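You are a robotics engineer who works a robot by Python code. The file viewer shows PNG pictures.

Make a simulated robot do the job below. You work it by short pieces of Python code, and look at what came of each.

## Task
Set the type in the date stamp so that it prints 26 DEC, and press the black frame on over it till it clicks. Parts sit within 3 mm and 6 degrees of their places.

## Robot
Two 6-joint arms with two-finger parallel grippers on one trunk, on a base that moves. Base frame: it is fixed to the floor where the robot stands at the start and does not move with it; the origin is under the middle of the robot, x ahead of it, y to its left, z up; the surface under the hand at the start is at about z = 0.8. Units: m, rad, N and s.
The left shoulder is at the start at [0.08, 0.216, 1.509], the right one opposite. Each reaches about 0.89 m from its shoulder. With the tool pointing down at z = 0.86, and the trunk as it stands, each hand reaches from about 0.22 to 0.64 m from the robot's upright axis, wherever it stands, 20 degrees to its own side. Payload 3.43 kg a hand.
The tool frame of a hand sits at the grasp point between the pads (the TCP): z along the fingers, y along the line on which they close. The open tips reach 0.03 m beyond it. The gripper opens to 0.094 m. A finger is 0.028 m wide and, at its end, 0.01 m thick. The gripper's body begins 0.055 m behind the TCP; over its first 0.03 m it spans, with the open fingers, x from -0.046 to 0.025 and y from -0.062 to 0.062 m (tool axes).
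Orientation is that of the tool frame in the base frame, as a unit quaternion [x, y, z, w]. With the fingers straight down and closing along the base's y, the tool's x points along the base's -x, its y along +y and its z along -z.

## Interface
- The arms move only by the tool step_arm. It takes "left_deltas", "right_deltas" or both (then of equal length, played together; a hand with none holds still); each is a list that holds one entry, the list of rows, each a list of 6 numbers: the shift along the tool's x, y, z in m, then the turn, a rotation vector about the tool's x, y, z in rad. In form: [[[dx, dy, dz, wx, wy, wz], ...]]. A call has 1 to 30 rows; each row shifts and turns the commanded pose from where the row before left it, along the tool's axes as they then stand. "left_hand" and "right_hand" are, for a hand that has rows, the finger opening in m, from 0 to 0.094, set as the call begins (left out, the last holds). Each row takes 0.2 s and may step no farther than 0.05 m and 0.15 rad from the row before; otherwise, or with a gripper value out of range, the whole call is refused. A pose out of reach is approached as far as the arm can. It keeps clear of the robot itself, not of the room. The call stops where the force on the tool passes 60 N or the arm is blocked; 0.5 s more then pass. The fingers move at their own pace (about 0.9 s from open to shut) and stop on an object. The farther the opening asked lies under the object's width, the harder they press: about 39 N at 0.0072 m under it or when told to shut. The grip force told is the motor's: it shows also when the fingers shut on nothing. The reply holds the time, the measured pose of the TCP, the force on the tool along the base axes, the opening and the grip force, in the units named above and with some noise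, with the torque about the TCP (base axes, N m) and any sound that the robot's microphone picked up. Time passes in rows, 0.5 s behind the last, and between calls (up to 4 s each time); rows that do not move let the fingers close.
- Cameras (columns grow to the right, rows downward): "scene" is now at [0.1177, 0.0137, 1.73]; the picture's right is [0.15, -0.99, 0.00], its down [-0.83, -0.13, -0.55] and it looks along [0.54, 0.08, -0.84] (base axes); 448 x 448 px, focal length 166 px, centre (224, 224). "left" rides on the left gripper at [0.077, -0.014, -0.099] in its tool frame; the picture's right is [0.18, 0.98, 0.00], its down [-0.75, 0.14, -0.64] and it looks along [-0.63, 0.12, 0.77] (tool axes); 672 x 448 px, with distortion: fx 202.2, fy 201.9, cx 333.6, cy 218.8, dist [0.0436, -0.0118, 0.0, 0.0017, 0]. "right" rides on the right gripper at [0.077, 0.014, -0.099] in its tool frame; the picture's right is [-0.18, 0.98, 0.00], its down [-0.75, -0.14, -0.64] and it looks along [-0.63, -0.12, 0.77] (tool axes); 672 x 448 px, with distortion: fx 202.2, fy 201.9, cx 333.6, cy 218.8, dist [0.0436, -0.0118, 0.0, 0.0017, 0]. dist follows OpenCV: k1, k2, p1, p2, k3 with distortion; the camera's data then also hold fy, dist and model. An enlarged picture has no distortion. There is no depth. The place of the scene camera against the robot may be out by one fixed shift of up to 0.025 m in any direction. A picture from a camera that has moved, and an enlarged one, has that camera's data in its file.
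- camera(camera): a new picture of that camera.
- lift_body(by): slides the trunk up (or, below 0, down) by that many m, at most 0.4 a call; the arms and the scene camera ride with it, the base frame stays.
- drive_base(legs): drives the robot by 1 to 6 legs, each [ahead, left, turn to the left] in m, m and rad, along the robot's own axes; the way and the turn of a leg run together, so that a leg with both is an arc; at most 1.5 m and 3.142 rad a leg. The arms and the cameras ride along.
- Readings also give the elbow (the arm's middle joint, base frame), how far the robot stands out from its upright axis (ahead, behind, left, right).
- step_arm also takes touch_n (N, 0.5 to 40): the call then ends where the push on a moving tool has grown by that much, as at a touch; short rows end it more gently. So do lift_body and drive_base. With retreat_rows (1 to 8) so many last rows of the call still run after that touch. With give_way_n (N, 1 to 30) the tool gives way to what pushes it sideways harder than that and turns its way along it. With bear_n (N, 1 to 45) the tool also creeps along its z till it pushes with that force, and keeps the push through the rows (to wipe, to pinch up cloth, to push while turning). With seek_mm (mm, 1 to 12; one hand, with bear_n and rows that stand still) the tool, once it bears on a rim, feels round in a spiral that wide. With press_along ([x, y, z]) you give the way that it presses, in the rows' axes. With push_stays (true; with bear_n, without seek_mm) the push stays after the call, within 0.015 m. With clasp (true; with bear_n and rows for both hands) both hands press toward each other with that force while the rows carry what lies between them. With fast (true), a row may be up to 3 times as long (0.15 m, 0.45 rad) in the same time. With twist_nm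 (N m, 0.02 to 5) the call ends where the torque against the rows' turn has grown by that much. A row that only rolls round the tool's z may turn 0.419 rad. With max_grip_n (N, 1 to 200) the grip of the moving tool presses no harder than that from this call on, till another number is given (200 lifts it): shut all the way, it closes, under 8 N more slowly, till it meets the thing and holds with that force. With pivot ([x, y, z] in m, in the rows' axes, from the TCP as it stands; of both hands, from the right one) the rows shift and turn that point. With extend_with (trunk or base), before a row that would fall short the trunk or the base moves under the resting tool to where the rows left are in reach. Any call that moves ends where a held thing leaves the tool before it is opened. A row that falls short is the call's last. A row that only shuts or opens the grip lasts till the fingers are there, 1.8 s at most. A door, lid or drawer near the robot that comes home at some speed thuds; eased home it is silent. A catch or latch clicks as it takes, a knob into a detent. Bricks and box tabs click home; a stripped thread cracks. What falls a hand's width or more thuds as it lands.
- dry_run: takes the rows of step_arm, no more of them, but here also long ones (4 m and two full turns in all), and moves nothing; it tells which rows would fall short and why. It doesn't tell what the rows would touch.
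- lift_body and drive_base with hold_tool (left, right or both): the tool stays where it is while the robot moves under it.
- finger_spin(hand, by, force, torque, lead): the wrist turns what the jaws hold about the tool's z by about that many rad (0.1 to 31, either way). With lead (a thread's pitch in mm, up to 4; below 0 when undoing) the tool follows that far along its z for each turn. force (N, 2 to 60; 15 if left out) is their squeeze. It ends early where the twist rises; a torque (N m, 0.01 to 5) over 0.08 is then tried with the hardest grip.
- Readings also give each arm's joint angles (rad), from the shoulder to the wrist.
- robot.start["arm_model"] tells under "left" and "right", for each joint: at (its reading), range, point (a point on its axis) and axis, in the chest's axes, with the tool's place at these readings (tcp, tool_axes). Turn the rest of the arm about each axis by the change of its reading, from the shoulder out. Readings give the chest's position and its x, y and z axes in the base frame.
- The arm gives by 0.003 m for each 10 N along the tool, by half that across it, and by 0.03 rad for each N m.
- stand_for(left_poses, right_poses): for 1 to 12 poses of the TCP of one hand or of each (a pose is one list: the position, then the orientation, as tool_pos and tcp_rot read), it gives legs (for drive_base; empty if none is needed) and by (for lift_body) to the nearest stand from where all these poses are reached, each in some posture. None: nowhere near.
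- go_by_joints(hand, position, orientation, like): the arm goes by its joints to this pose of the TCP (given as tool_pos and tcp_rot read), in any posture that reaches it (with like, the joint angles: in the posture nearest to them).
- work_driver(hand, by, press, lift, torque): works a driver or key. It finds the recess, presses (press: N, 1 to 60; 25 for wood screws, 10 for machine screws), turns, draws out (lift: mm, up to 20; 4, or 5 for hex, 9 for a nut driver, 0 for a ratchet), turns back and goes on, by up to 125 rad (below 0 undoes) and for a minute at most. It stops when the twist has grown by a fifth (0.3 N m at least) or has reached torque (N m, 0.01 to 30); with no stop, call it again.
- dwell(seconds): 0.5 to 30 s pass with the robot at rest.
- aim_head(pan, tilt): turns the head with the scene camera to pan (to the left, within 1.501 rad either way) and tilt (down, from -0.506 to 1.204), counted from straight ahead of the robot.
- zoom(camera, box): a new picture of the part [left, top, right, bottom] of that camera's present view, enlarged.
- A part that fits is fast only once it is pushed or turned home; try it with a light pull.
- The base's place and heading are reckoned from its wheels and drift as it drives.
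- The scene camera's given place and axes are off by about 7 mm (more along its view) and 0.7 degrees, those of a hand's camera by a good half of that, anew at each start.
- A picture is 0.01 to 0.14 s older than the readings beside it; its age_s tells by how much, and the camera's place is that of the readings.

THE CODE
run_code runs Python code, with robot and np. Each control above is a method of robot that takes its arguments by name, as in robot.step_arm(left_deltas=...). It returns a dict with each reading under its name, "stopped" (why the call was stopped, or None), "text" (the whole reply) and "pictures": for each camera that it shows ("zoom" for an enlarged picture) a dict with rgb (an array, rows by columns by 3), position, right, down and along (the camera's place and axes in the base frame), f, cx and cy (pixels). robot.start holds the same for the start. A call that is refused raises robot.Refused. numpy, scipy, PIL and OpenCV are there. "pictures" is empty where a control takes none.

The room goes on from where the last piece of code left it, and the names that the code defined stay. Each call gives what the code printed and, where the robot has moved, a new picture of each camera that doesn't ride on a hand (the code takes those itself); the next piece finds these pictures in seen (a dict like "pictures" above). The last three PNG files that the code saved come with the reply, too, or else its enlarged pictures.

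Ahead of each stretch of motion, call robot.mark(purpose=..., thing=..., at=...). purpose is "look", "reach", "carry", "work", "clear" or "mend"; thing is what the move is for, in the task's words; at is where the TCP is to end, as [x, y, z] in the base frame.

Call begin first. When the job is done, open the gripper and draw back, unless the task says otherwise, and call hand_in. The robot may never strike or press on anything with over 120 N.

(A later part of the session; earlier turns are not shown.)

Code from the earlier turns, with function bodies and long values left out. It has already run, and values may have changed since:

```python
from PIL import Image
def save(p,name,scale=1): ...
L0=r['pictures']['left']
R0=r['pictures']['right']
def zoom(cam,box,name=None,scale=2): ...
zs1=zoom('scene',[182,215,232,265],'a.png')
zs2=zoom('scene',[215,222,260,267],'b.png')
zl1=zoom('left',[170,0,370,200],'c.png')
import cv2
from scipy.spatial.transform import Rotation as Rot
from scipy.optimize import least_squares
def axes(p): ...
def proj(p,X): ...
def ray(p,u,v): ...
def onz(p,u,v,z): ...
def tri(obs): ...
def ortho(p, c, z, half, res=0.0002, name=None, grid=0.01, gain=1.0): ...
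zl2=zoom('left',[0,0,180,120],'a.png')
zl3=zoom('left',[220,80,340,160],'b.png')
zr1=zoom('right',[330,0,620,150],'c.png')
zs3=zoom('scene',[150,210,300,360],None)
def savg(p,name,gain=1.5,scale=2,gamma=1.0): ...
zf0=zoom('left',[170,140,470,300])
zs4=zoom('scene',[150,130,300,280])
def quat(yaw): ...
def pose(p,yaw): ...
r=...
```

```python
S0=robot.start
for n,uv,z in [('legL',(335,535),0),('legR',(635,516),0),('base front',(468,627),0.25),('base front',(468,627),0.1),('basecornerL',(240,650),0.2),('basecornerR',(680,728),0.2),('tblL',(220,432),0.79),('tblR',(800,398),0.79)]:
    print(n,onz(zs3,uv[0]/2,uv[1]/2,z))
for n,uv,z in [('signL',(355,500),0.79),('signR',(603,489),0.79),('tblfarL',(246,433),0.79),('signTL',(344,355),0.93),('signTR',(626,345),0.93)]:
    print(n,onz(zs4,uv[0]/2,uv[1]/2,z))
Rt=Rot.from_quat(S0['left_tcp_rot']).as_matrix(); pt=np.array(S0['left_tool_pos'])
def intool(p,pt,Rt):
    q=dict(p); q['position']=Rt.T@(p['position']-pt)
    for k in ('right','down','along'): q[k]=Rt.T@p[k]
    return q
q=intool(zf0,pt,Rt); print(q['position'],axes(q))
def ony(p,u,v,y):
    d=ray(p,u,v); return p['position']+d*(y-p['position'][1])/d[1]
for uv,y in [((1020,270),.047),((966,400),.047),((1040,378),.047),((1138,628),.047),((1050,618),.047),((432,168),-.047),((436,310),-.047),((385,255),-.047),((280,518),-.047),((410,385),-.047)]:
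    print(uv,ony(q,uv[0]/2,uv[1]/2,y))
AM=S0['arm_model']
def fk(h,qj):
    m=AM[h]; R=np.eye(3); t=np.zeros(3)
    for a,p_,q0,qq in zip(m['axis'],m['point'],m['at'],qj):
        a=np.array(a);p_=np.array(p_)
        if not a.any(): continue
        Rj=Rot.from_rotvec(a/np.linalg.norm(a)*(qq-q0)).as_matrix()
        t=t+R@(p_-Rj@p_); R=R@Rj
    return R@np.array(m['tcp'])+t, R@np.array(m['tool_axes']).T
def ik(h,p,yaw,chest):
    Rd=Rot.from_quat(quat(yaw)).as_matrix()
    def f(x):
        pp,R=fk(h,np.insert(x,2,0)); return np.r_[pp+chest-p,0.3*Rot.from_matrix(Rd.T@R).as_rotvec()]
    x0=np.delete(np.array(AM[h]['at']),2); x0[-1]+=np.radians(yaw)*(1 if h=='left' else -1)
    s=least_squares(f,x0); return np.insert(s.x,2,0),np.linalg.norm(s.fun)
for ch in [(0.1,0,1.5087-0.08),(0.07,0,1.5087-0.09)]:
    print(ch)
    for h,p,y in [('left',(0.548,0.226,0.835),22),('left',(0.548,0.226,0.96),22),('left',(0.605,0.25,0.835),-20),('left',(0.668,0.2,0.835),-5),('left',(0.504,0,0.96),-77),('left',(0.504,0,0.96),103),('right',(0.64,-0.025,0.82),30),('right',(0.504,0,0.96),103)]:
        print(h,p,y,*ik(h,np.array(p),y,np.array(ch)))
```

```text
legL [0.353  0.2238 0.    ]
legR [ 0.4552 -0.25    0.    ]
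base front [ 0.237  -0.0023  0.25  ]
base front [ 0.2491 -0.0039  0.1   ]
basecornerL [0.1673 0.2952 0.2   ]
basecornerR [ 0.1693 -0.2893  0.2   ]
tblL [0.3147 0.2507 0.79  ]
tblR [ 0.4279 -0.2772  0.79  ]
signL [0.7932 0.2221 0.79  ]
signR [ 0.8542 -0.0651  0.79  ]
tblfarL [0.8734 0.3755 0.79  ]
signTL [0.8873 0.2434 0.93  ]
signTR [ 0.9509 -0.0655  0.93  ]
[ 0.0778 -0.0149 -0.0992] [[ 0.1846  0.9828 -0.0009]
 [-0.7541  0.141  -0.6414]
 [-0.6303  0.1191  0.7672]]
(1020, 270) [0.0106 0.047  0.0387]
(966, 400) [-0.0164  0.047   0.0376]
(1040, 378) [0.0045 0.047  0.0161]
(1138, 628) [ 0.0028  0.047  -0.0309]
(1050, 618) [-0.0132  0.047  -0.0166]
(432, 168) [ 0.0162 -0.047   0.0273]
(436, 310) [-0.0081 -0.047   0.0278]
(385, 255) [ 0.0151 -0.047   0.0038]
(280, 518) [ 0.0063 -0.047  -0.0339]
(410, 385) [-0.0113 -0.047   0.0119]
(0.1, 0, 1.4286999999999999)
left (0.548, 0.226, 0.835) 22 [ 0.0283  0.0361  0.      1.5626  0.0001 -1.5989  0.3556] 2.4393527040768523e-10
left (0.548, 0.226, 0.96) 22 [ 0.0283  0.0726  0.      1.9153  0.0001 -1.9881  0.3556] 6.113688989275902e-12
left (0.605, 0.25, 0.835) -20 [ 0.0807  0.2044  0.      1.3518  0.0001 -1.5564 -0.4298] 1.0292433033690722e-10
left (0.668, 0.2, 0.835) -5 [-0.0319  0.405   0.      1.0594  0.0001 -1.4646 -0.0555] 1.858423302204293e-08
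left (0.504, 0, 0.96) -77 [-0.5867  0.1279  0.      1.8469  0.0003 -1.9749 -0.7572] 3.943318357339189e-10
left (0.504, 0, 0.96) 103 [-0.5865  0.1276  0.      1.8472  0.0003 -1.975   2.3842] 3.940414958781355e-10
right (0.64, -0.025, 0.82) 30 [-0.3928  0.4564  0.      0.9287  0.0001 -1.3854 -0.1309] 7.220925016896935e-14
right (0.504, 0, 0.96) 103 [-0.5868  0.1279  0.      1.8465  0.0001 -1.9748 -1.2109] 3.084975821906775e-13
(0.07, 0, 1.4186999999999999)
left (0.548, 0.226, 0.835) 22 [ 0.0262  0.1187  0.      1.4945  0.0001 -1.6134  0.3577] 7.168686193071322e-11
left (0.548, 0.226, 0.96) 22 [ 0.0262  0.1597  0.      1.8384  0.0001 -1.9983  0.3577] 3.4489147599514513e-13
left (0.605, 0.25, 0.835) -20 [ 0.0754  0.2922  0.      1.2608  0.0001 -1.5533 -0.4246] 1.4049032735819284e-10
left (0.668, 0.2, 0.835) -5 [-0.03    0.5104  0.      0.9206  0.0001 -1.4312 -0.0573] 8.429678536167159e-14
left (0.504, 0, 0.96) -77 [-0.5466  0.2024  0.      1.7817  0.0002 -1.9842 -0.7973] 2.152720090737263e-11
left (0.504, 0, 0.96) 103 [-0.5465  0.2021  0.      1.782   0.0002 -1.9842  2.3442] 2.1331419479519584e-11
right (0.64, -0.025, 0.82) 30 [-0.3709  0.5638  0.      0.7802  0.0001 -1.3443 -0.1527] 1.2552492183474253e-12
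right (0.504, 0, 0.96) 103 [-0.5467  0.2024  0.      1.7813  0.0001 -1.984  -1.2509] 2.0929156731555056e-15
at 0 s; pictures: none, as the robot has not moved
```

```python
views={}
def snap(tag,hand,r,targets):
    """store a full picture and enlarged pictures round 3D targets {name:(X,radius)}"""
    full=robot.camera(camera=hand)['pictures'][hand]
    v=dict(hand=hand,full=full,r={k:r[k] for k in r if k!='pictures'},z={})
    for n,(X,rad) in targets.items():
        X=np.array(X,float); pts=X+rad*np.array([[1,0,0],[-1,0,0],[0,1,0],[0,-1,0],[.7,.7,0],[-.7,.7,0],[.7,-.7,0],[-.7,-.7,0],[0,0,.4],[0,0,-.4]])
        if (((pts-full['position'])@full['along'])<0.02).any(): continue
        uv=proj(full,pts); lo=uv.min(0);hi=uv.max(0); c=(lo+hi)/2
        w=max(hi[0]-lo[0],(hi[1]-lo[1])*1.5,112); w=min(w,672); h=w/1.5
        if not(-30<c[0]<700 and -30<c[1]<470): continue
        c[0]=np.clip(c[0],w/2,672-w/2); c[1]=np.clip(c[1],h/2,448-h/2)
        v['z'][n]=zoom(hand,[c[0]-w/2,c[1]-h/2,c[0]+w/2,c[1]+h/2])
    views[tag]=v; return v
robot.mark(purpose="reach",thing="type piece 2",at=[0.548,0.226,0.84])
r=robot.drive_base(legs=[[0.07,0,0]]); print(r['text'])
TG={'2':((0.548,0.226,0.815),0.025),'6':((0.605,0.25,0.815),0.025),'DEC':((0.668,0.2,0.815),0.035),'3':((0.573,0.175,0.815),0.025),'frame':((0.64,-0.025,0.795),0.065),'stamp':((0.504,0.002,0.885),0.06)}
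v=snap('v1','left',r,TG); v=snap('r1','right',r,TG)
if r['stopped'] is None:
    r=robot.lift_body(by=-0.09); print(r['text'])
    v=snap('v2','left',r,TG); savg(v['full'],'a.png',1.2,1.5)
    v=snap('r2','right',r,TG); savg(v['full'],'b.png',1.2,1.5)
last=r
```

```text
t: 2.0
left_tool_pos: [0.6126, 0.317, 1.0775]
left_tcp_rot: [0.0, 1.0, 0.0, -0.001]
left_contact_force: [0.1, 0.3, 0.1]
left_moment: [-0.01, 0.05, -0.01]
left_opening: 0.094
left_grip_force: 0.1
left_joint angles: [0.216, 0.375, 0.0, 1.625, 0.0, -2.0, -0.216]
left_elbow: [0.3159, 0.2484, 1.1851]
right_tool_pos: [0.7033, -0.0879, 1.1019]
right_tcp_rot: [-0.001, 1.0, 0.001, 0.0]
right_contact_force: [1.1, -0.3, -0.4]
right_moment: [0.0, 0.0, -0.01]
right_opening: 0.094
right_grip_force: 0.0
right_joint angles: [-0.229, 0.663, 0.0, 1.213, 0.0, -1.878, 0.229]
right_elbow: [0.3971, -0.1612, 1.2459]
trunk travel left (down, up): [-0.84, 0.0]
robot x, y, heading: [0.0724, 0.001, -0.003]
stands out: [0.679, 0.376, 0.379, 0.304]
chest position: [0.0722, 0.0009, 1.508]
chest axes: [[1.0, -0.0005, -0.001], [0.0005, 1.0, -0.0001], [0.001, 0.0001, 1.0]]
head pan, tilt: [0.154, 0.993]
t: 3.6
left_tool_pos: [0.6129, 0.3169, 0.9874]
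left_tcp_rot: [0.0, 1.0, 0.0, 0.0]
left_contact_force: [-0.3, 0.6, 0.1]
left_moment: [-0.04, -0.01, 0.01]
left_opening: 0.094
left_grip_force: 0.1
left_joint angles: [0.216, 0.377, 0.0, 1.623, 0.0, -1.998, -0.216]
left_elbow: [0.3149, 0.2515, 1.0941]
right_tool_pos: [0.7021, -0.0882, 1.0111]
right_tcp_rot: [-0.001, 1.0, 0.001, 0.001]
right_contact_force: [0.7, -0.9, -0.9]
right_moment: [0.05, 0.01, 0.0]
right_opening: 0.094
right_grip_force: 0.1
right_joint angles: [-0.229, 0.663, 0.0, 1.215, 0.0, -1.878, 0.229]
right_elbow: [0.3982, -0.1578, 1.1566]
trunk travel left (down, up): [-0.75, 0.09]
robot x, y, heading: [0.0722, 0.001, -0.003]
stands out: [0.678, 0.376, 0.379, 0.304]
chest position: [0.071, 0.0001, 1.4192]
chest axes: [[1.0, -0.0005, -0.0001], [0.0005, 1.0, 0.0], [0.0001, 0.0, 1.0]]
head pan, tilt: [0.154, 0.993]
at 4 s; pictures: scene, a.png, b.png
```

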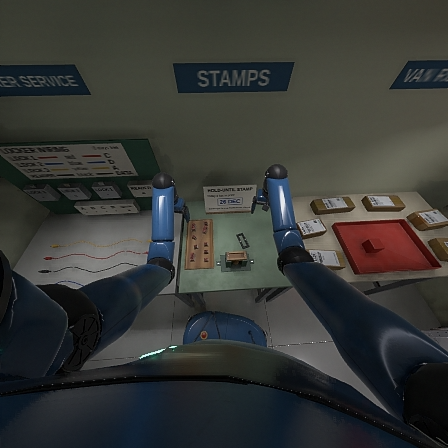

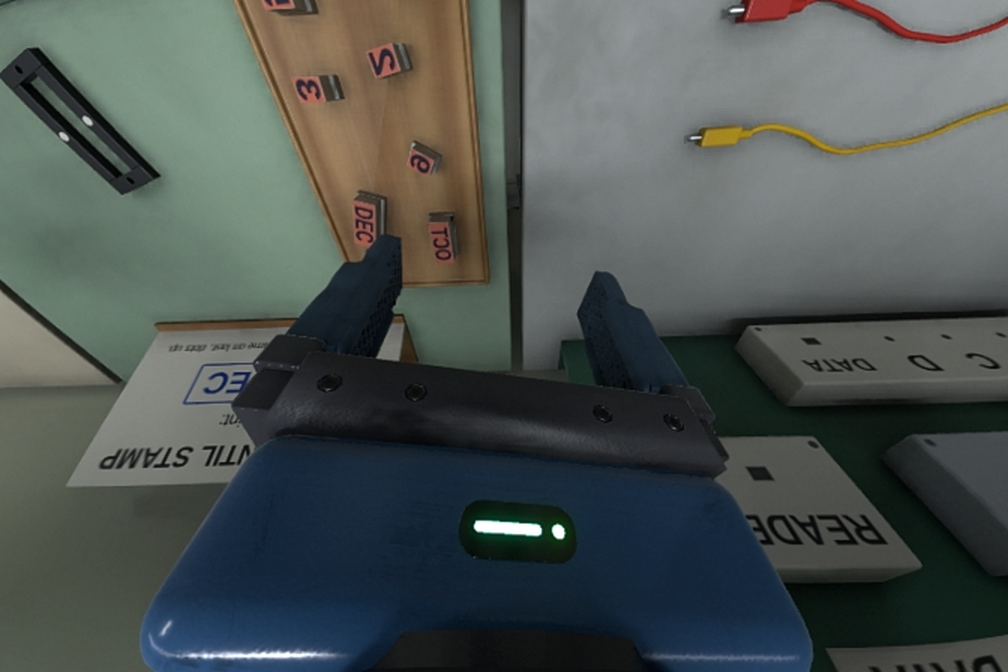

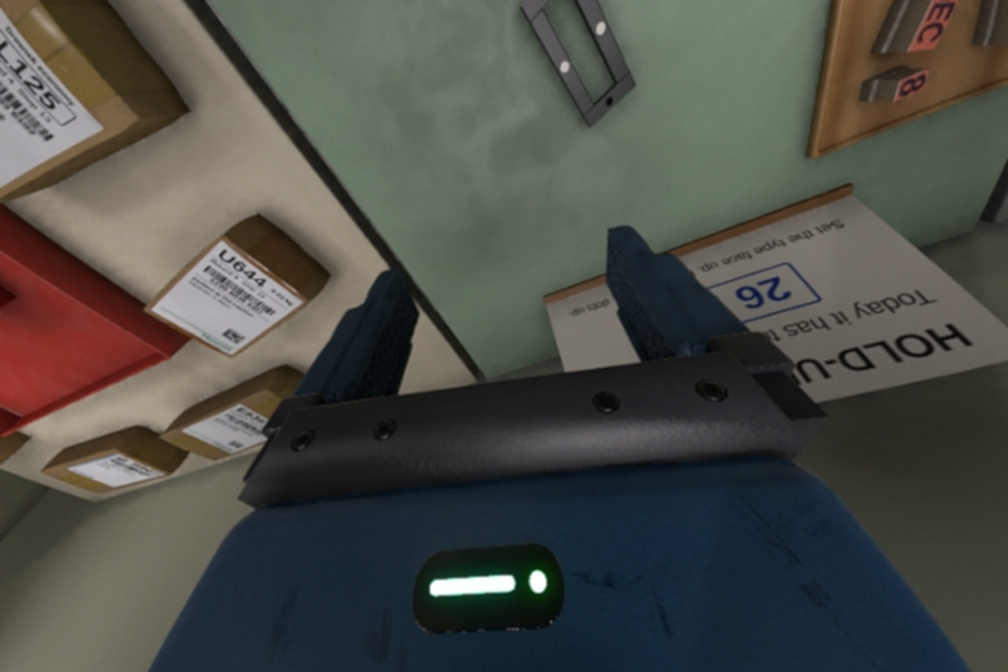

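```python
sc=seen['scene']; print({k:v for k,v in sc.items() if k!='rgb'})
def szoom(X,w=74):
    c=proj(sc,X)[0]; return zoom('scene',[c[0]-w/2,c[1]-w/2,c[0]+w/2,c[1]+w/2])
zs5=szoom((0.59,0.21,0.81),60); zs6=szoom((0.55,0,0.84),50)
savg(zs6,'c.png',1.6)
def tile(ps,name,gain=1.4,cols=2):
    ims=[np.clip(np.asarray(p['rgb'] if isinstance(p,dict) else p)*gain,0,255).astype(np.uint8) for p in ps]
    while len(ims)%cols: ims.append(np.zeros_like(ims[0]))
    Image.fromarray(np.vstack([np.hstack(ims[i:i+cols]) for i in range(0,len(ims),cols)])).save(name)
tile([views['v2']['z'][k] for k in ('2','6','DEC','3')],'a.png')
tile([views['v1']['z'][k] for k in ('2','6','DEC','3')],'b.png')
for t in ('v1','v2','r1','r2'):
    v=views[t];h=v['hand'];q=intool(v['full'],np.array(v['r'][h+'_tool_pos']),Rot.from_quat(v['r'][h+'_tcp_rot']).as_matrix()); print(t,q['position'],axes(q).ravel())
print(last['left_tool_pos'],last['left_tcp_rot'],type(last['left_tcp_rot']))
```

```text
{'position': array([0.1887, 0.0136, 1.6404]), 'right': array([ 0.1529, -0.9882,  0.    ]), 'down': array([-0.8276, -0.1281, -0.5465]), 'along': array([ 0.5401,  0.0836, -0.8374]), 'f': 166.4, 'cx': 224.0, 'cy': 224.0, 'age_s': 0.044}
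v1 [ 0.0776 -0.014  -0.098 ] [ 0.1823  0.9832  0.0013 -0.753   0.1405 -0.6428 -0.6322  0.1162  0.766 ]
v2 [ 0.0775 -0.0128 -0.1003] [ 0.1827  0.9832 -0.0011 -0.7539  0.1393 -0.6421 -0.6311  0.1181  0.7666]
r1 [ 0.0759  0.0152 -0.098 ] [-0.1848  0.9828  0.0014 -0.7538 -0.1409 -0.6418 -0.6305 -0.1197  0.7669]
r2 [ 0.0771  0.0156 -0.1009] [-0.1865  0.9825  0.0014 -0.7538 -0.1422 -0.6416 -0.6301 -0.1207  0.7671]
[0.6129, 0.3169, 0.9874] [0.0, 1.0, 0.0, 0.0] <class 'list'>
at 4 s; pictures: c.png, a.png, b.png
```

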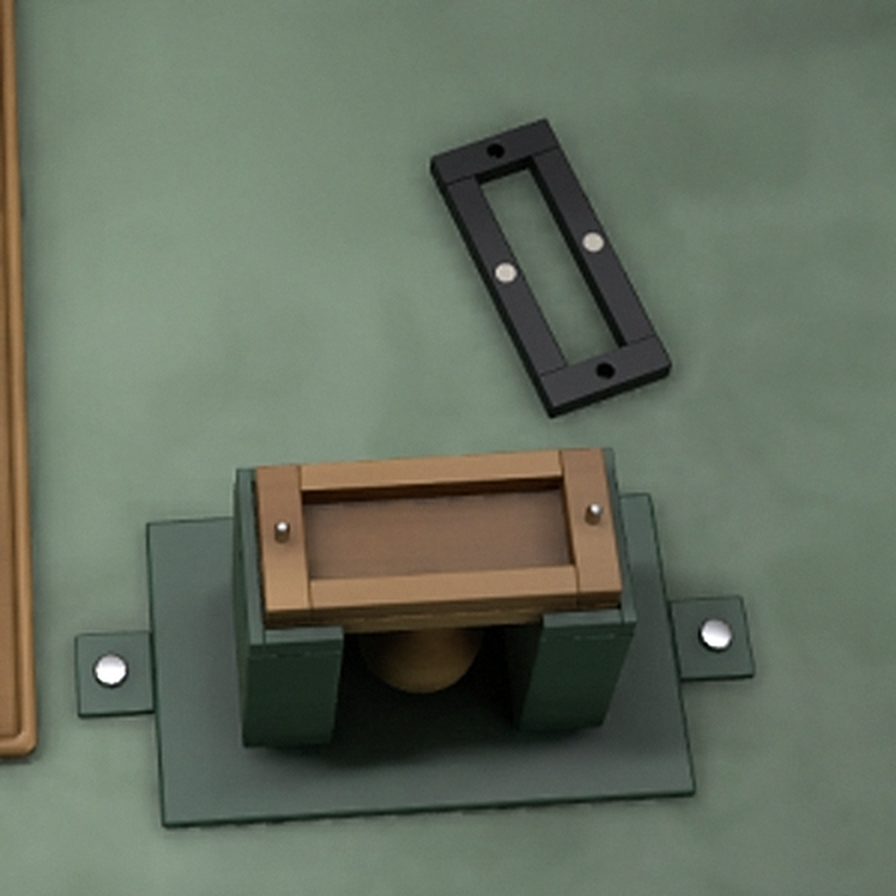

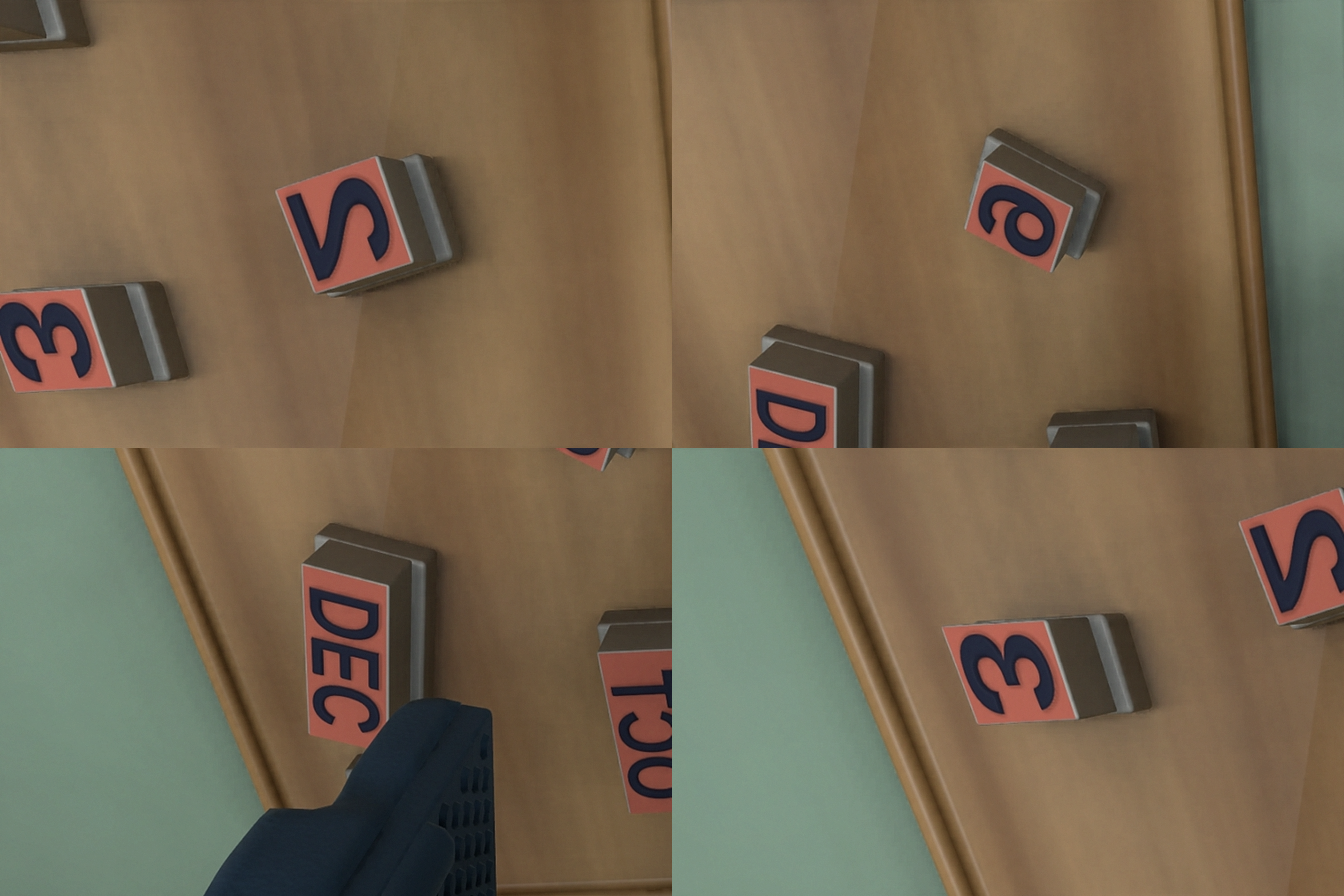

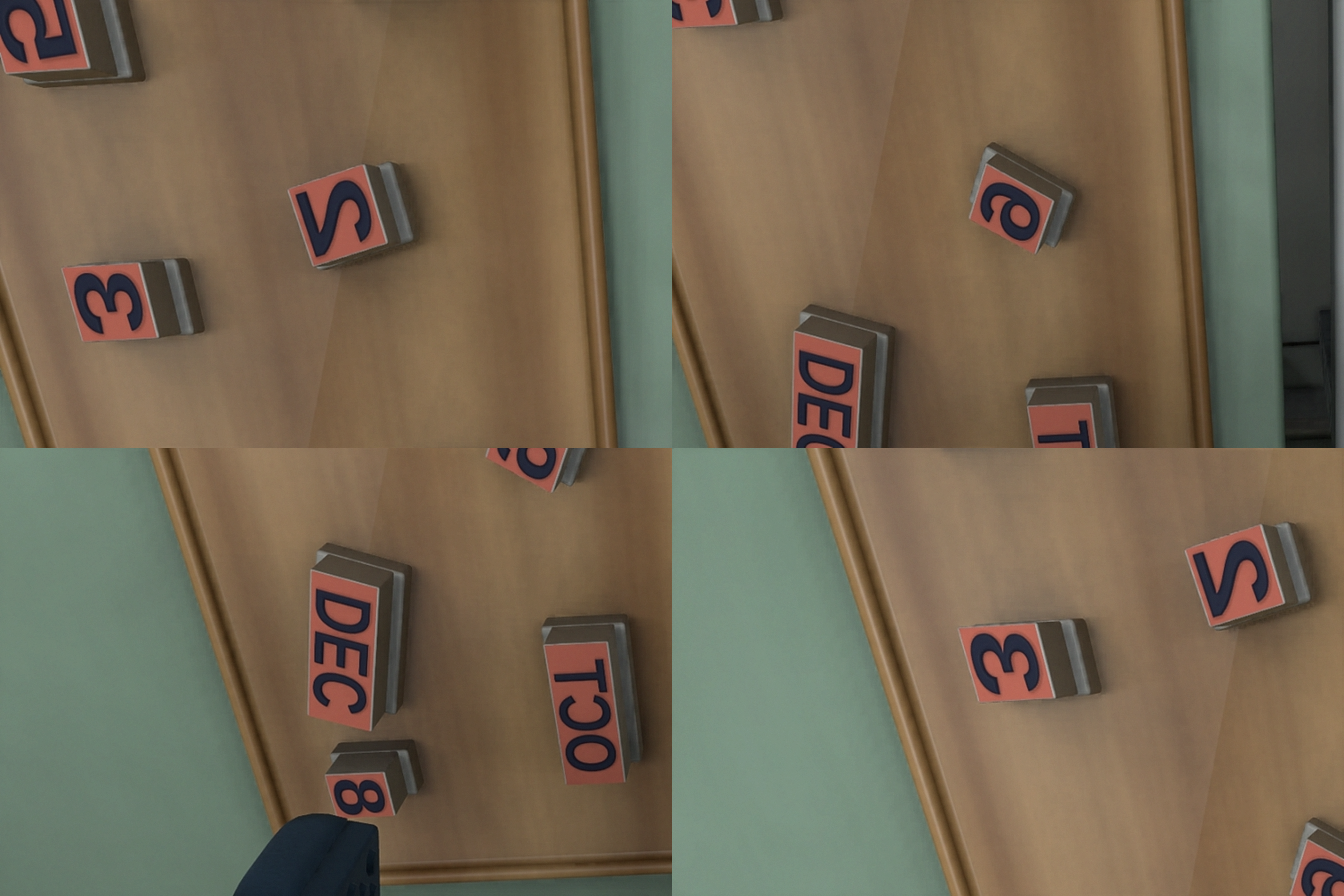

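```python
from scipy.ndimage import map_coordinates, gaussian_filter, gaussian_filter1d
for t in ('v1','v2','r1','r2'): print(t,views[t]['full']['position'],views[t]['full']['right'],views[t]['full']['along'])
def R2(a): a=np.radians(a); return np.array([[np.cos(a),-np.sin(a),0],[np.sin(a),np.cos(a),0],[0,0,1]])
def rect(w,h,z=0): return np.array([[w/2,h/2,z],[-w/2,h/2,z],[-w/2,-h/2,z],[w/2,-h/2,z]])
def redness(p):
    a=np.asarray(p['rgb']).astype(float); return (a[...,0]-a[...,1])/(a[...,0]+a[...,1]+8)
def fitline(P):
    P=np.array(P)
    for _ in range(3):
        c=P.mean(0); n=np.linalg.svd(P-c)[2][1]; d=(P-c)@n
        k=np.abs(d)<max(0.25,2*np.median(np.abs(d))*1.48); P=P[k]
    return np.r_[n,-n@c]
def redquad(p,pred,maxd=80):
    rd=gaussian_filter(redness(p),0.7); m=(rd>0.215).astype(np.uint8)
    m=cv2.morphologyEx(m,cv2.MORPH_CLOSE,np.ones((5,5),np.uint8))
    n,lab,st,cen=cv2.connectedComponentsWithStats(m); A=cv2.contourArea(pred.astype(np.float32))
    best=None
    for i in range(1,n):
        if st[i,4]<0.2*A: continue
        d=np.linalg.norm(cen[i]-pred.mean(0))
        if d<maxd and (best is None or d<best[0]): best=(d,i)
    if best is None: return None
    ys,xs=np.nonzero(lab==best[1]); hull=cv2.convexHull(np.c_[xs,ys].astype(np.float32))
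    if not 0.75<cv2.contourArea(hull)/A<1.3: return None
    M=cv2.moments(hull); q=pred-pred.mean(0)+np.array([M['m10'],M['m01']])/M['m00']
    H,W=rd.shape
    if q.min()<4 or q[:,0].max()>W-5 or q[:,1].max()>H-5: return None
    a=np.asarray(p['rgb']).astype(float); ch=gaussian_filter(a[...,0]-a[...,1],0.7)
    for rng in (6,3):
        Ls=[]
        for i in range(4):
            a_,b_=q[i],q[(i+1)%4]; t=(b_-a_)/np.linalg.norm(b_-a_); nn=np.array([t[1],-t[0]])
            if nn@((a_+b_)/2-q.mean(0))<0: nn=-nn
            P=[]; s=np.arange(-rng,rng+.01,0.1)
            for f in np.linspace(0.08,0.92,30):
                c=a_+f*(b_-a_); pr=map_coordinates(ch,[c[1]+s*nn[1],c[0]+s*nn[0]],order=1,mode='nearest')
                g=gaussian_filter1d(pr,6,order=1); P.append(c+s[np.argmin(g)]*nn)
            Ls.append(fitline(P))
        q=np.array([(lambda x:x[:2]/x[2])(np.cross(Ls[i-1],Ls[i])) for i in range(4)])
    return q+0.5
# piece frames: x = reading direction
PC={'2':[0.548,0.226,202],'6':[0.605,0.25,-20],'DEC':[0.666,0.2,-5],'3':[0.573,0.175,190],'5':[0.529,0.166,190],'7':[0.486,0.156,190],'JAN':[0.489,0.229,191],'OCT':[0.67,0.269,191],'8':[0.706,0.204,191]}
def pw(n): return 0.04 if len(n)==3 else 0.0145
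def pcorn(n,par,z,w=None,h=0.0175): return rect(w or pw(n),h)@R2(par[2]).T+np.array([par[0],par[1],z])
views['v0']=dict(hand='left',full=L0,z={'a':zl1,'b':zl3,'stamp':zl2}); views['r0']=dict(hand='right',full=R0,z={'a':zr1})
views['s0']=dict(hand='scene',full=robot.start['pictures']['scene'],z={'a':zs1,'stamp':zs2}); views['s1']=dict(hand='scene',full=sc,z={'a':zs5,'stamp':zs6})
obs=[]
for t in ('v0','v1','v2','r0','r1','s0','s1'):
    for k,p in views[t]['z'].items():
        for n in PC:
            if k in PC and n in views[t]['z'] and k!=n: continue
            if t=='v2' and n=='DEC': continue
            q=redquad(p,proj(p,pcorn(n,PC[n],0.822)),maxd=60 if t[0]!='s' else 15)
            if q is not None: obs.append((t,k,n,q))
print([(o[0],o[1],o[2]) for o in obs])
for n in ('2','6','3','DEC'):
    for i in range(4):
        print(n,tri([(views[t]['z'][k],*q[i]) for t,k,m,q in obs if m==n and t[0]!='s']))
```

```text
v1 [0.5352 0.303  1.1757] [-0.1823  0.9833 -0.0009] [ 0.6307  0.1162 -0.7672]
v2 [0.5354 0.3041 1.0877] [-0.1827  0.9832  0.0011] [ 0.6311  0.1181 -0.7666]
r1 [ 0.6274 -0.073   1.1999] [0.1829 0.9831 0.0006] [ 0.6308 -0.1169 -0.7671]
r2 [ 0.6248 -0.073   1.1119] [0.1845 0.9828 0.001 ] [ 0.6319 -0.1179 -0.766 ]
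[('v0', 'a', 'OCT'), ('v0', 'b', '2'), ('v0', 'b', '6'), ('v0', 'b', '3'), ('v1', '2', '2'), ('v1', '6', '6'), ('v1', 'DEC', 'DEC'), ('v1', 'DEC', 'OCT'), ('v1', 'DEC', '8'), ('v1', '3', '3'), ('v1', 'stamp', 'DEC'), ('v1', 'stamp', '5'), ('v2', '2', '2'), ('v2', '6', '6'), ('v2', '3', '3'), ('r0', 'a', '6'), ('r0', 'a', 'DEC'), ('r0', 'a', '3'), ('r0', 'a', 'OCT'), ('r0', 'a', '8'), ('s0', 'a', 'DEC'), ('s0', 'a', 'JAN'), ('s0', 'a', 'OCT'), ('s1', 'a', 'DEC'), ('s1', 'a', 'JAN'), ('s1', 'a', 'OCT')]
2 (array([0.5436, 0.2158, 0.8148]), [0.26, 0.58, 0.59])
2 (array([0.5558, 0.2212, 0.8149]), [0.26, 0.65, 0.68])
2 (array([0.5488, 0.237 , 0.8145]), [0.28, 0.68, 0.75])
2 (array([0.5366, 0.2317, 0.8148]), [0.29, 0.63, 0.7])
6 (array([0.6049, 0.2594, 0.8296]), [0.38, 2.13, 2.83, 4.6])
6 (array([0.5925, 0.263 , 0.8296]), [0.29, 2.26, 2.95, 4.89])
6 (array([0.588 , 0.2468, 0.8289]), [0.38, 2.25, 3.03, 5.04])
6 (array([0.6004, 0.2434, 0.8289]), [0.35, 2.16, 2.86, 4.73])
3 (array([0.5628, 0.1703, 0.8273]), [0.59, 2.21, 2.89, 5.13])
3 (array([0.5755, 0.1734, 0.8275]), [0.5, 2.03, 2.86, 4.65])
3 (array([0.5715, 0.1898, 0.8281]), [0.5, 2.13, 2.98, 4.84])
3 (array([0.5591, 0.1867, 0.8277]), [0.52, 2.13, 3.09, 5.06])
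DEC (array([0.6738, 0.2131, 0.8299]), [1.5, 1.73, 3.22])
DEC (array([0.6354, 0.216 , 0.8301]), [1.83, 1.92, 3.73])
DEC (array([0.6342, 0.1987, 0.8297]), [2.05, 1.84, 3.74])
DEC (array([0.6732, 0.1972, 0.8282]), [1.84, 2.18, 3.14])
at 4 s; pictures: none, as the robot has not moved
```

```python
from scipy.interpolate import BSpline
CMD={'left':[np.array([0.6127,0.3171,0.9878]),Rot.from_quat([0,1,0,0])],'right':[np.array([0.703,-0.0878,1.0115]),Rot.from_quat([-0.001,1,0.001,0.0007])]}
def RY(yaw): return Rot.from_quat(quat(yaw))
def yawof(R): x=R.as_matrix()[:,0]; return np.degrees(np.arctan2(-x[1],-x[0]))
def plan(hand,pts,R1=None,n=None,vmax=0.035,turn=(0,1),ease=True):
    p0,R0_=CMD[hand]; R1=R0_ if R1 is None else R1
    C=np.vstack([p0]+[np.array(p,float) for p in pts]); k=min(2,len(C)-1)
    kn=np.r_[np.zeros(k),np.linspace(0,1,len(C)-k+1),np.ones(k)]
    P=BSpline(kn,C,k)(np.linspace(0,1,600)); s=np.r_[0,np.cumsum(np.linalg.norm(np.diff(P,axis=0),axis=1))]+np.linspace(0,1e-9,600)
    rv=(R1*R0_.inv()).as_rotvec()
    for N in ([n] if n else range(2,31)):
        u=np.linspace(0,1,N+1)
        if ease:
            uu=np.linspace(0,1,1001); vel=np.sin(np.pi/2*np.minimum(1,np.minimum(uu,1-uu)/0.25)); cs=np.cumsum(vel); cs=(cs-cs[0])/(cs[-1]-cs[0]); f=np.interp(u,uu,cs)
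        else: f=u
        Q=np.c_[[np.interp(f*s[-1],s,P[:,i]) for i in range(3)]].T
        g=np.clip((f-turn[0])/(turn[1]-turn[0]),0,1); Rs=[Rot.from_rotvec(rv*a)*R0_ for a in g]
        rows=np.array([np.r_[Rs[i].inv().apply(Q[i+1]-Q[i]),(Rs[i].inv()*Rs[i+1]).as_rotvec()] for i in range(N)])
        if np.linalg.norm(rows[:,:3],axis=1).max()<=vmax and np.linalg.norm(rows[:,3:],axis=1).max()<=0.145: break
    return rows.tolist(),Q,R1
LOG=[]
def show(r,hand):
    R=Rot.from_quat(r[hand+'_tcp_rot'])
    print('t',r['t'],'stopped',r['stopped'],'pos',r[hand+'_tool_pos'],'cmd',CMD[hand][0],'yaw %.2f'%yawof(R),'zaxis',R.as_matrix()[:,2],'F',r[hand+'_contact_force'],'M',r[hand+'_moment'],'open',r[hand+'_opening'],'grip',r[hand+'_grip_force'],'chest',r['chest position'],r['trunk travel left (down, up)'])
    known=tuple(k for k in S0.keys())
    for l in r['text'].split('\n'):
        if l.split(':')[0] not in known: print('   >>',l)
def move(hand,pts,R1=None,grip=None,n=None,vmax=0.035,turn=(0,1),ease=True,still=0,pre=0,dry=True,**kw):
    global last
    rows,Q,R1=plan(hand,pts,R1,n,vmax,turn,ease); rows=[[0]*6]*pre+rows+[[0]*6]*still
    if dry:
        d=robot.dry_run(**{hand+'_deltas':[rows]}); print('dry:',len(rows),'rows;',d['text'])
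        if dry=='only': return d
    a={hand+'_deltas':[rows]}
    if grip is not None: a[hand+'_hand']=grip
    r=robot.step_arm(**a,**kw); CMD[hand]=[Q[-1].copy(),R1]; last=r; LOG.append((hand,CMD[hand][0].copy(),R1,{k:r[k] for k in r if k!='pictures'})); show(r,hand); return r
d=move('left',[(0.552,0.234,0.94),(0.546,0.227,0.885)],RY(23.5),dry='only'); print(d)
```

```text
dry: 6 rows; every row is in reach
{'stopped': None, 'text': 'every row is in reach', 'every row is in reach': '', 'pictures': {}}
at 4 s; pictures: scene
```

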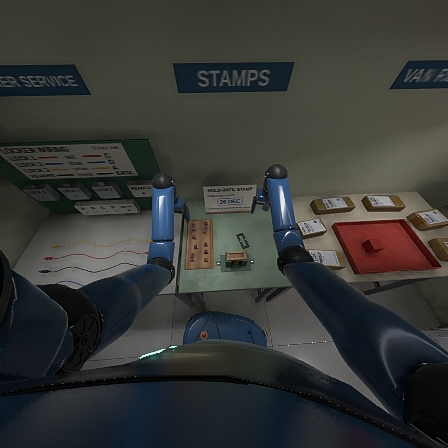

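```python
robot.mark(purpose="reach",thing="type piece 2",at=[0.546,0.227,0.842])
r=move('left',[(0.552,0.234,0.94),(0.546,0.227,0.885)],RY(23.5),grip=0.04,n=8,dry=False)
for n in ('5','7','JAN','OCT'): TG[n]=((PC[n][0],PC[n][1],0.815),0.03)
v=snap('v3','left',r,TG); savg(v['full'],'a.png',1.2,2); savg(v['z']['2'],'b.png',1.5,2,0.8); savg(v['z']['stamp'],'c.png',1.5,2,0.8)
```

```text
t 5.7 stopped None pos [0.5461, 0.2267, 0.8833] cmd [0.546 0.227 0.885] yaw 23.32 zaxis [-0.0024  0.0016 -1.    ] F [-0.2, -0.9, 0.6] M [0.02, 0.04, -0.01] open 0.0397 grip 0.0 chest [0.0712, 0.0001, 1.4192] [-0.75, 0.09]
   >> left joints allow a turn about the tool's z of: [3.316, -2.618]
Traceback (most recent call last):
  File "code11", line 5, in <module>
    v=snap('v3','left',r,TG); savg(v['full'],'a.png',1.2,2); savg(v['z']['2'],'b.png',1.5,2,0.8); savg(v['z']['stamp'],'c.png',1.5,2,0.8)
                                                                                                       ~~~~~~^^^^^^^^^
KeyError: 'stamp'
at 6 s; pictures: scene, a.png, b.png
```

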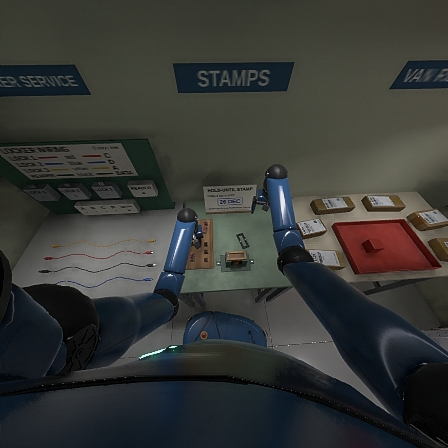

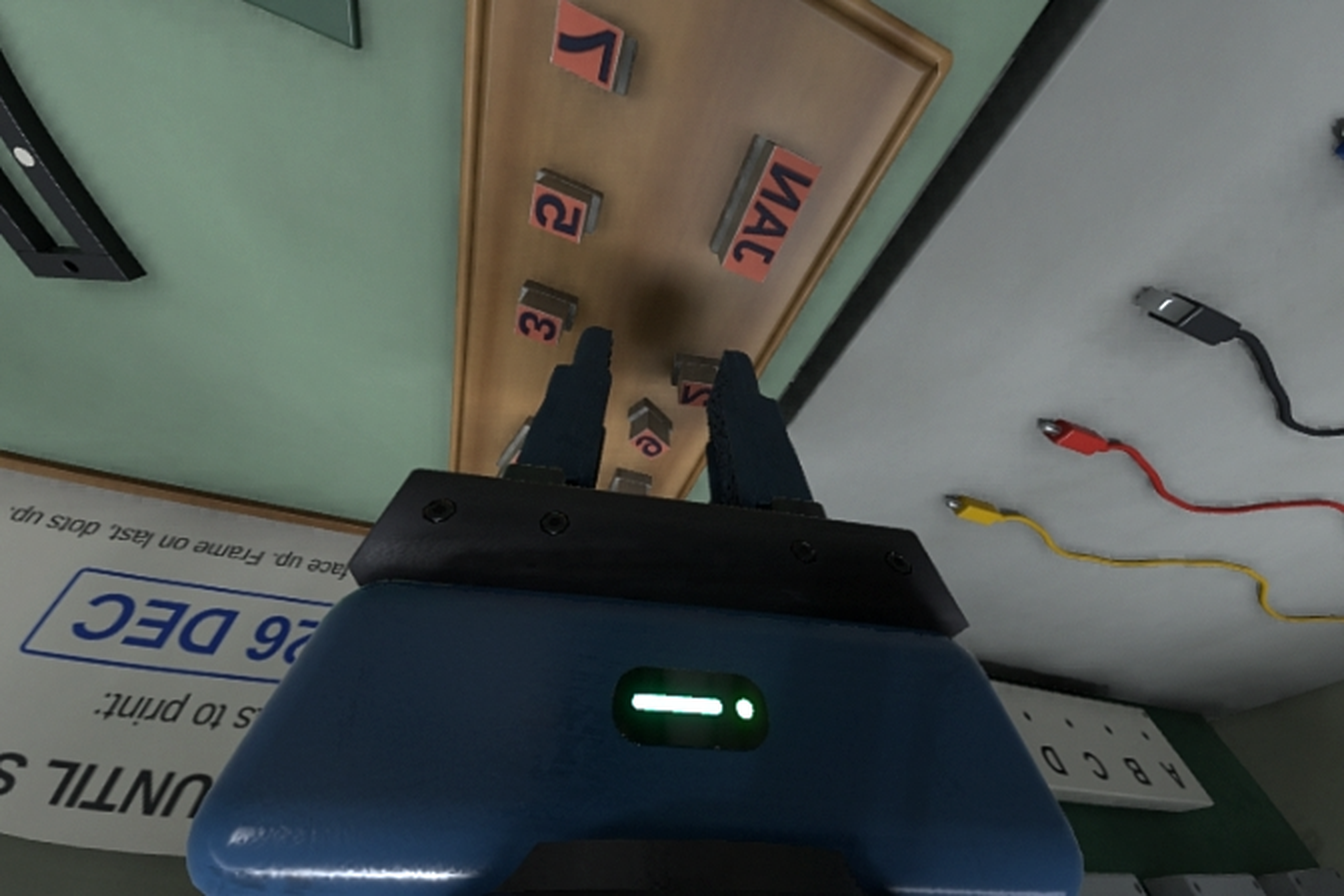

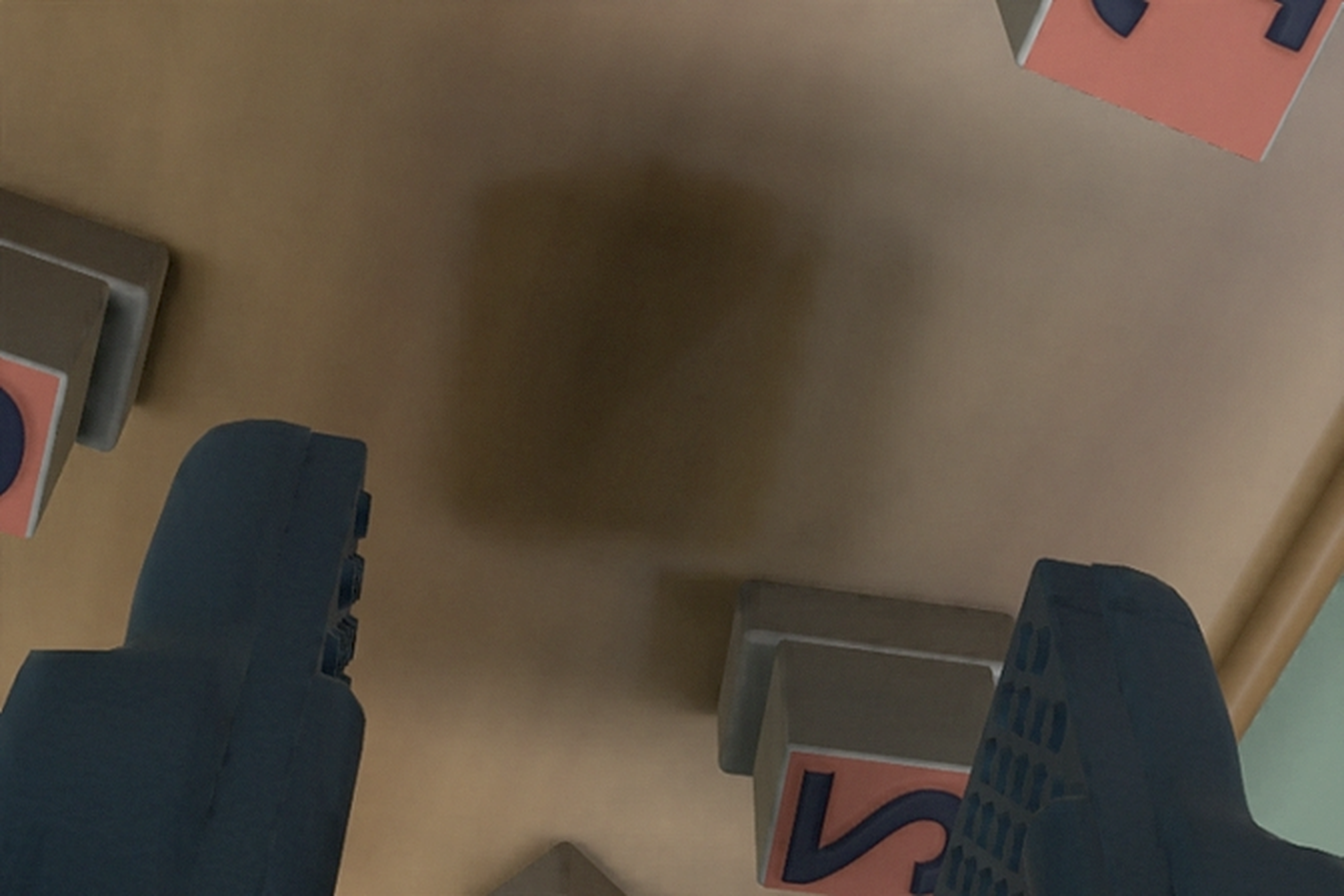

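```python
v=views['v3']; print({k:x for k,x in v['full'].items() if k!='rgb'}); print({k:x for k,x in v['z']['2'].items() if k!='rgb'})
ortho(v['full'],(0.56,0.21),0.82,(0.12,0.10),res=0.00025,name='a.png',grid=0.02,gain=1.3)
ortho(views['v2']['full'],(0.56,0.21),0.82,(0.12,0.10),res=0.00025,name='b.png',grid=0.02,gain=1.3)
sc=seen['scene']; savg(szoom((0.57,0.21,0.83),60),'c.png',1.6)
```

```text
{'position': array([0.48  , 0.1822, 0.9838]), 'right': array([-0.5569,  0.8305,  0.004 ]), 'down': array([0.6398, 0.4259, 0.6398]), 'along': array([ 0.5296,  0.3589, -0.7686]), 'f': 202.2, 'cx': 333.6, 'cy': 218.8, 'fy': 201.9, 'dist': array([ 0.0436, -0.0118,  0.    ,  0.0017,  0.    ]), 'model': 'radial', 'age_s': 0.027}
{'position': array([0.48  , 0.1822, 0.9838]), 'right': array([-0.5569,  0.8305,  0.004 ]), 'down': array([0.6398, 0.4259, 0.6398]), 'along': array([ 0.5296,  0.3589, -0.7686]), 'f': 1217.6, 'cx': 347.9, 'cy': 543.4, 'age_s': 0.027}
at 6 s; pictures: a.png, b.png, c.png
```

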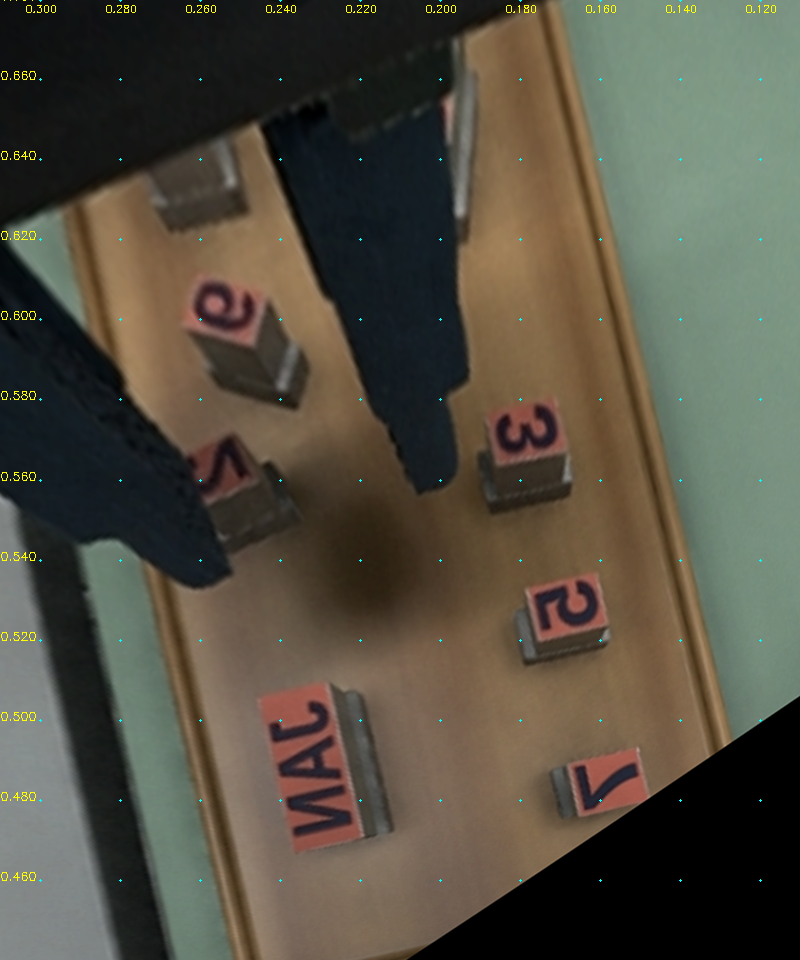

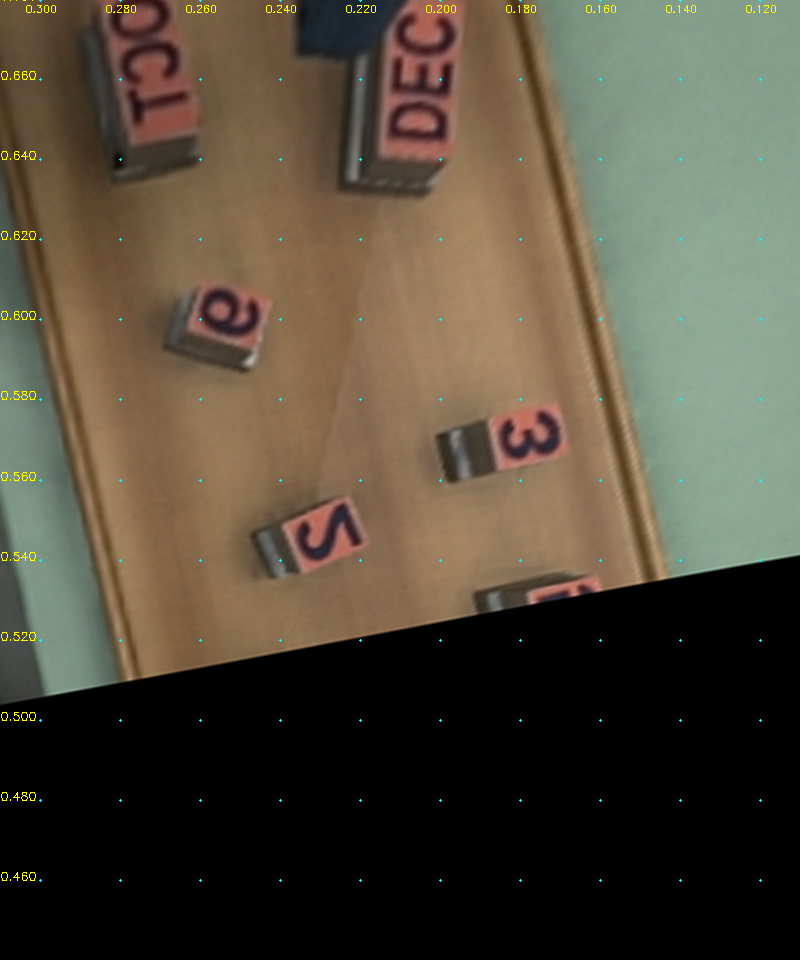

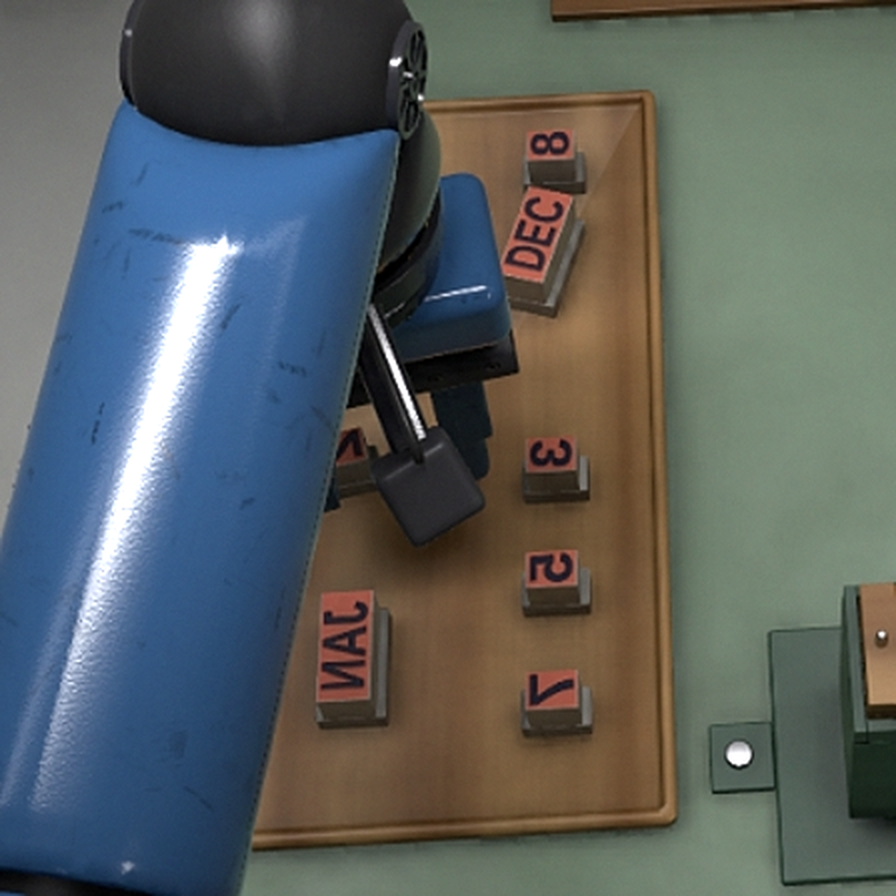

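```python
TG['2']=((0.561,0.255,0.815),0.025)
TG['fing']=((0.546,0.227,0.856),0.04)
v=snap('v3','left',last,TG)
savg(v['z']['2'],'a.png',1.5,2,0.8)
tile([v['z'][k] for k in ('3','5','JAN','6')],'b.png')
savg(v['z']['fing'],'c.png',1.5,2,0.7)
PC={'2':[0.546,0.229,203.5],'6':[0.6,0.253,-16],'DEC':[0.659,0.206,-3],'3':[0.57,0.178,193],'5':[0.528,0.168,193],'7':[0.485,0.158,193],'JAN':[0.488,0.232,193],'OCT':[0.664,0.272,193],'8':[0.7,0.208,193]}
def pw(n): return 0.039 if len(n)==3 else 0.0132
def redness(p):
    a=np.asarray(p['rgb']).astype(float); s=a.sum(2)+10
    return ((a[...,0]-a[...,1])-0.8*(a[...,1]-a[...,2]))/s*2.4
obs=[]
def detect(t,skip=()):
    out=[]
    for n in PC:
        if n in skip: continue
        cand=[]
        for k,p in views[t]['z'].items():
            q=redquad(p,proj(p,pcorn(n,PC[n],0.82,h=0.017)),maxd=60 if t[0]!='s' else 18)
            if q is not None: cand.append((p['f']+(k==n)*200,(t,k,n,q)))
        if cand: out.append(max(cand,key=lambda c:c[0])[1])
    return out
for t in ('v0','v1','v2','v3','r0','r1','s0','s1'):
    obs+=detect(t,{'v0':('DEC','8'),'v1':('8',),'v2':('DEC','8'),'v3':('2','DEC','8','OCT')}.get(t,()))
print([(o[0],o[1],o[2]) for o in obs])
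```

```text
[('v0', 'b', '2'), ('v0', 'b', '6'), ('v0', 'b', '3'), ('v0', 'a', '5'), ('v0', 'a', '7'), ('v0', 'a', 'JAN'), ('v0', 'a', 'OCT'), ('v1', '2', '2'), ('v1', '6', '6'), ('v1', 'DEC', 'DEC'), ('v1', '3', '3'), ('v1', 'stamp', '5'), ('v1', 'DEC', 'OCT'), ('v2', '2', '2'), ('v2', '6', '6'), ('v2', '3', '3'), ('v3', '6', '6'), ('v3', '3', '3'), ('v3', '5', '5'), ('v3', 'JAN', 'JAN'), ('r0', 'a', '6'), ('r0', 'a', 'DEC'), ('r0', 'a', '3'), ('r0', 'a', 'OCT'), ('r0', 'a', '8'), ('s0', 'a', '2'), ('s0', 'a', '6'), ('s0', 'a', 'DEC'), ('s0', 'a', '3'), ('s0', 'a', '5'), ('s0', 'a', '7'), ('s0', 'a', 'JAN'), ('s0', 'a', 'OCT'), ('s0', 'a', '8'), ('s1', 'a', '2'), ('s1', 'a', '6'), ('s1', 'a', 'DEC'), ('s1', 'a', '3'), ('s1', 'a', '5'), ('s1', 'a', '7'), ('s1', 'a', 'JAN'), ('s1', 'a', 'OCT'), ('s1', 'a', '8')]
at 6 s; pictures: a.png, b.png, c.png
```

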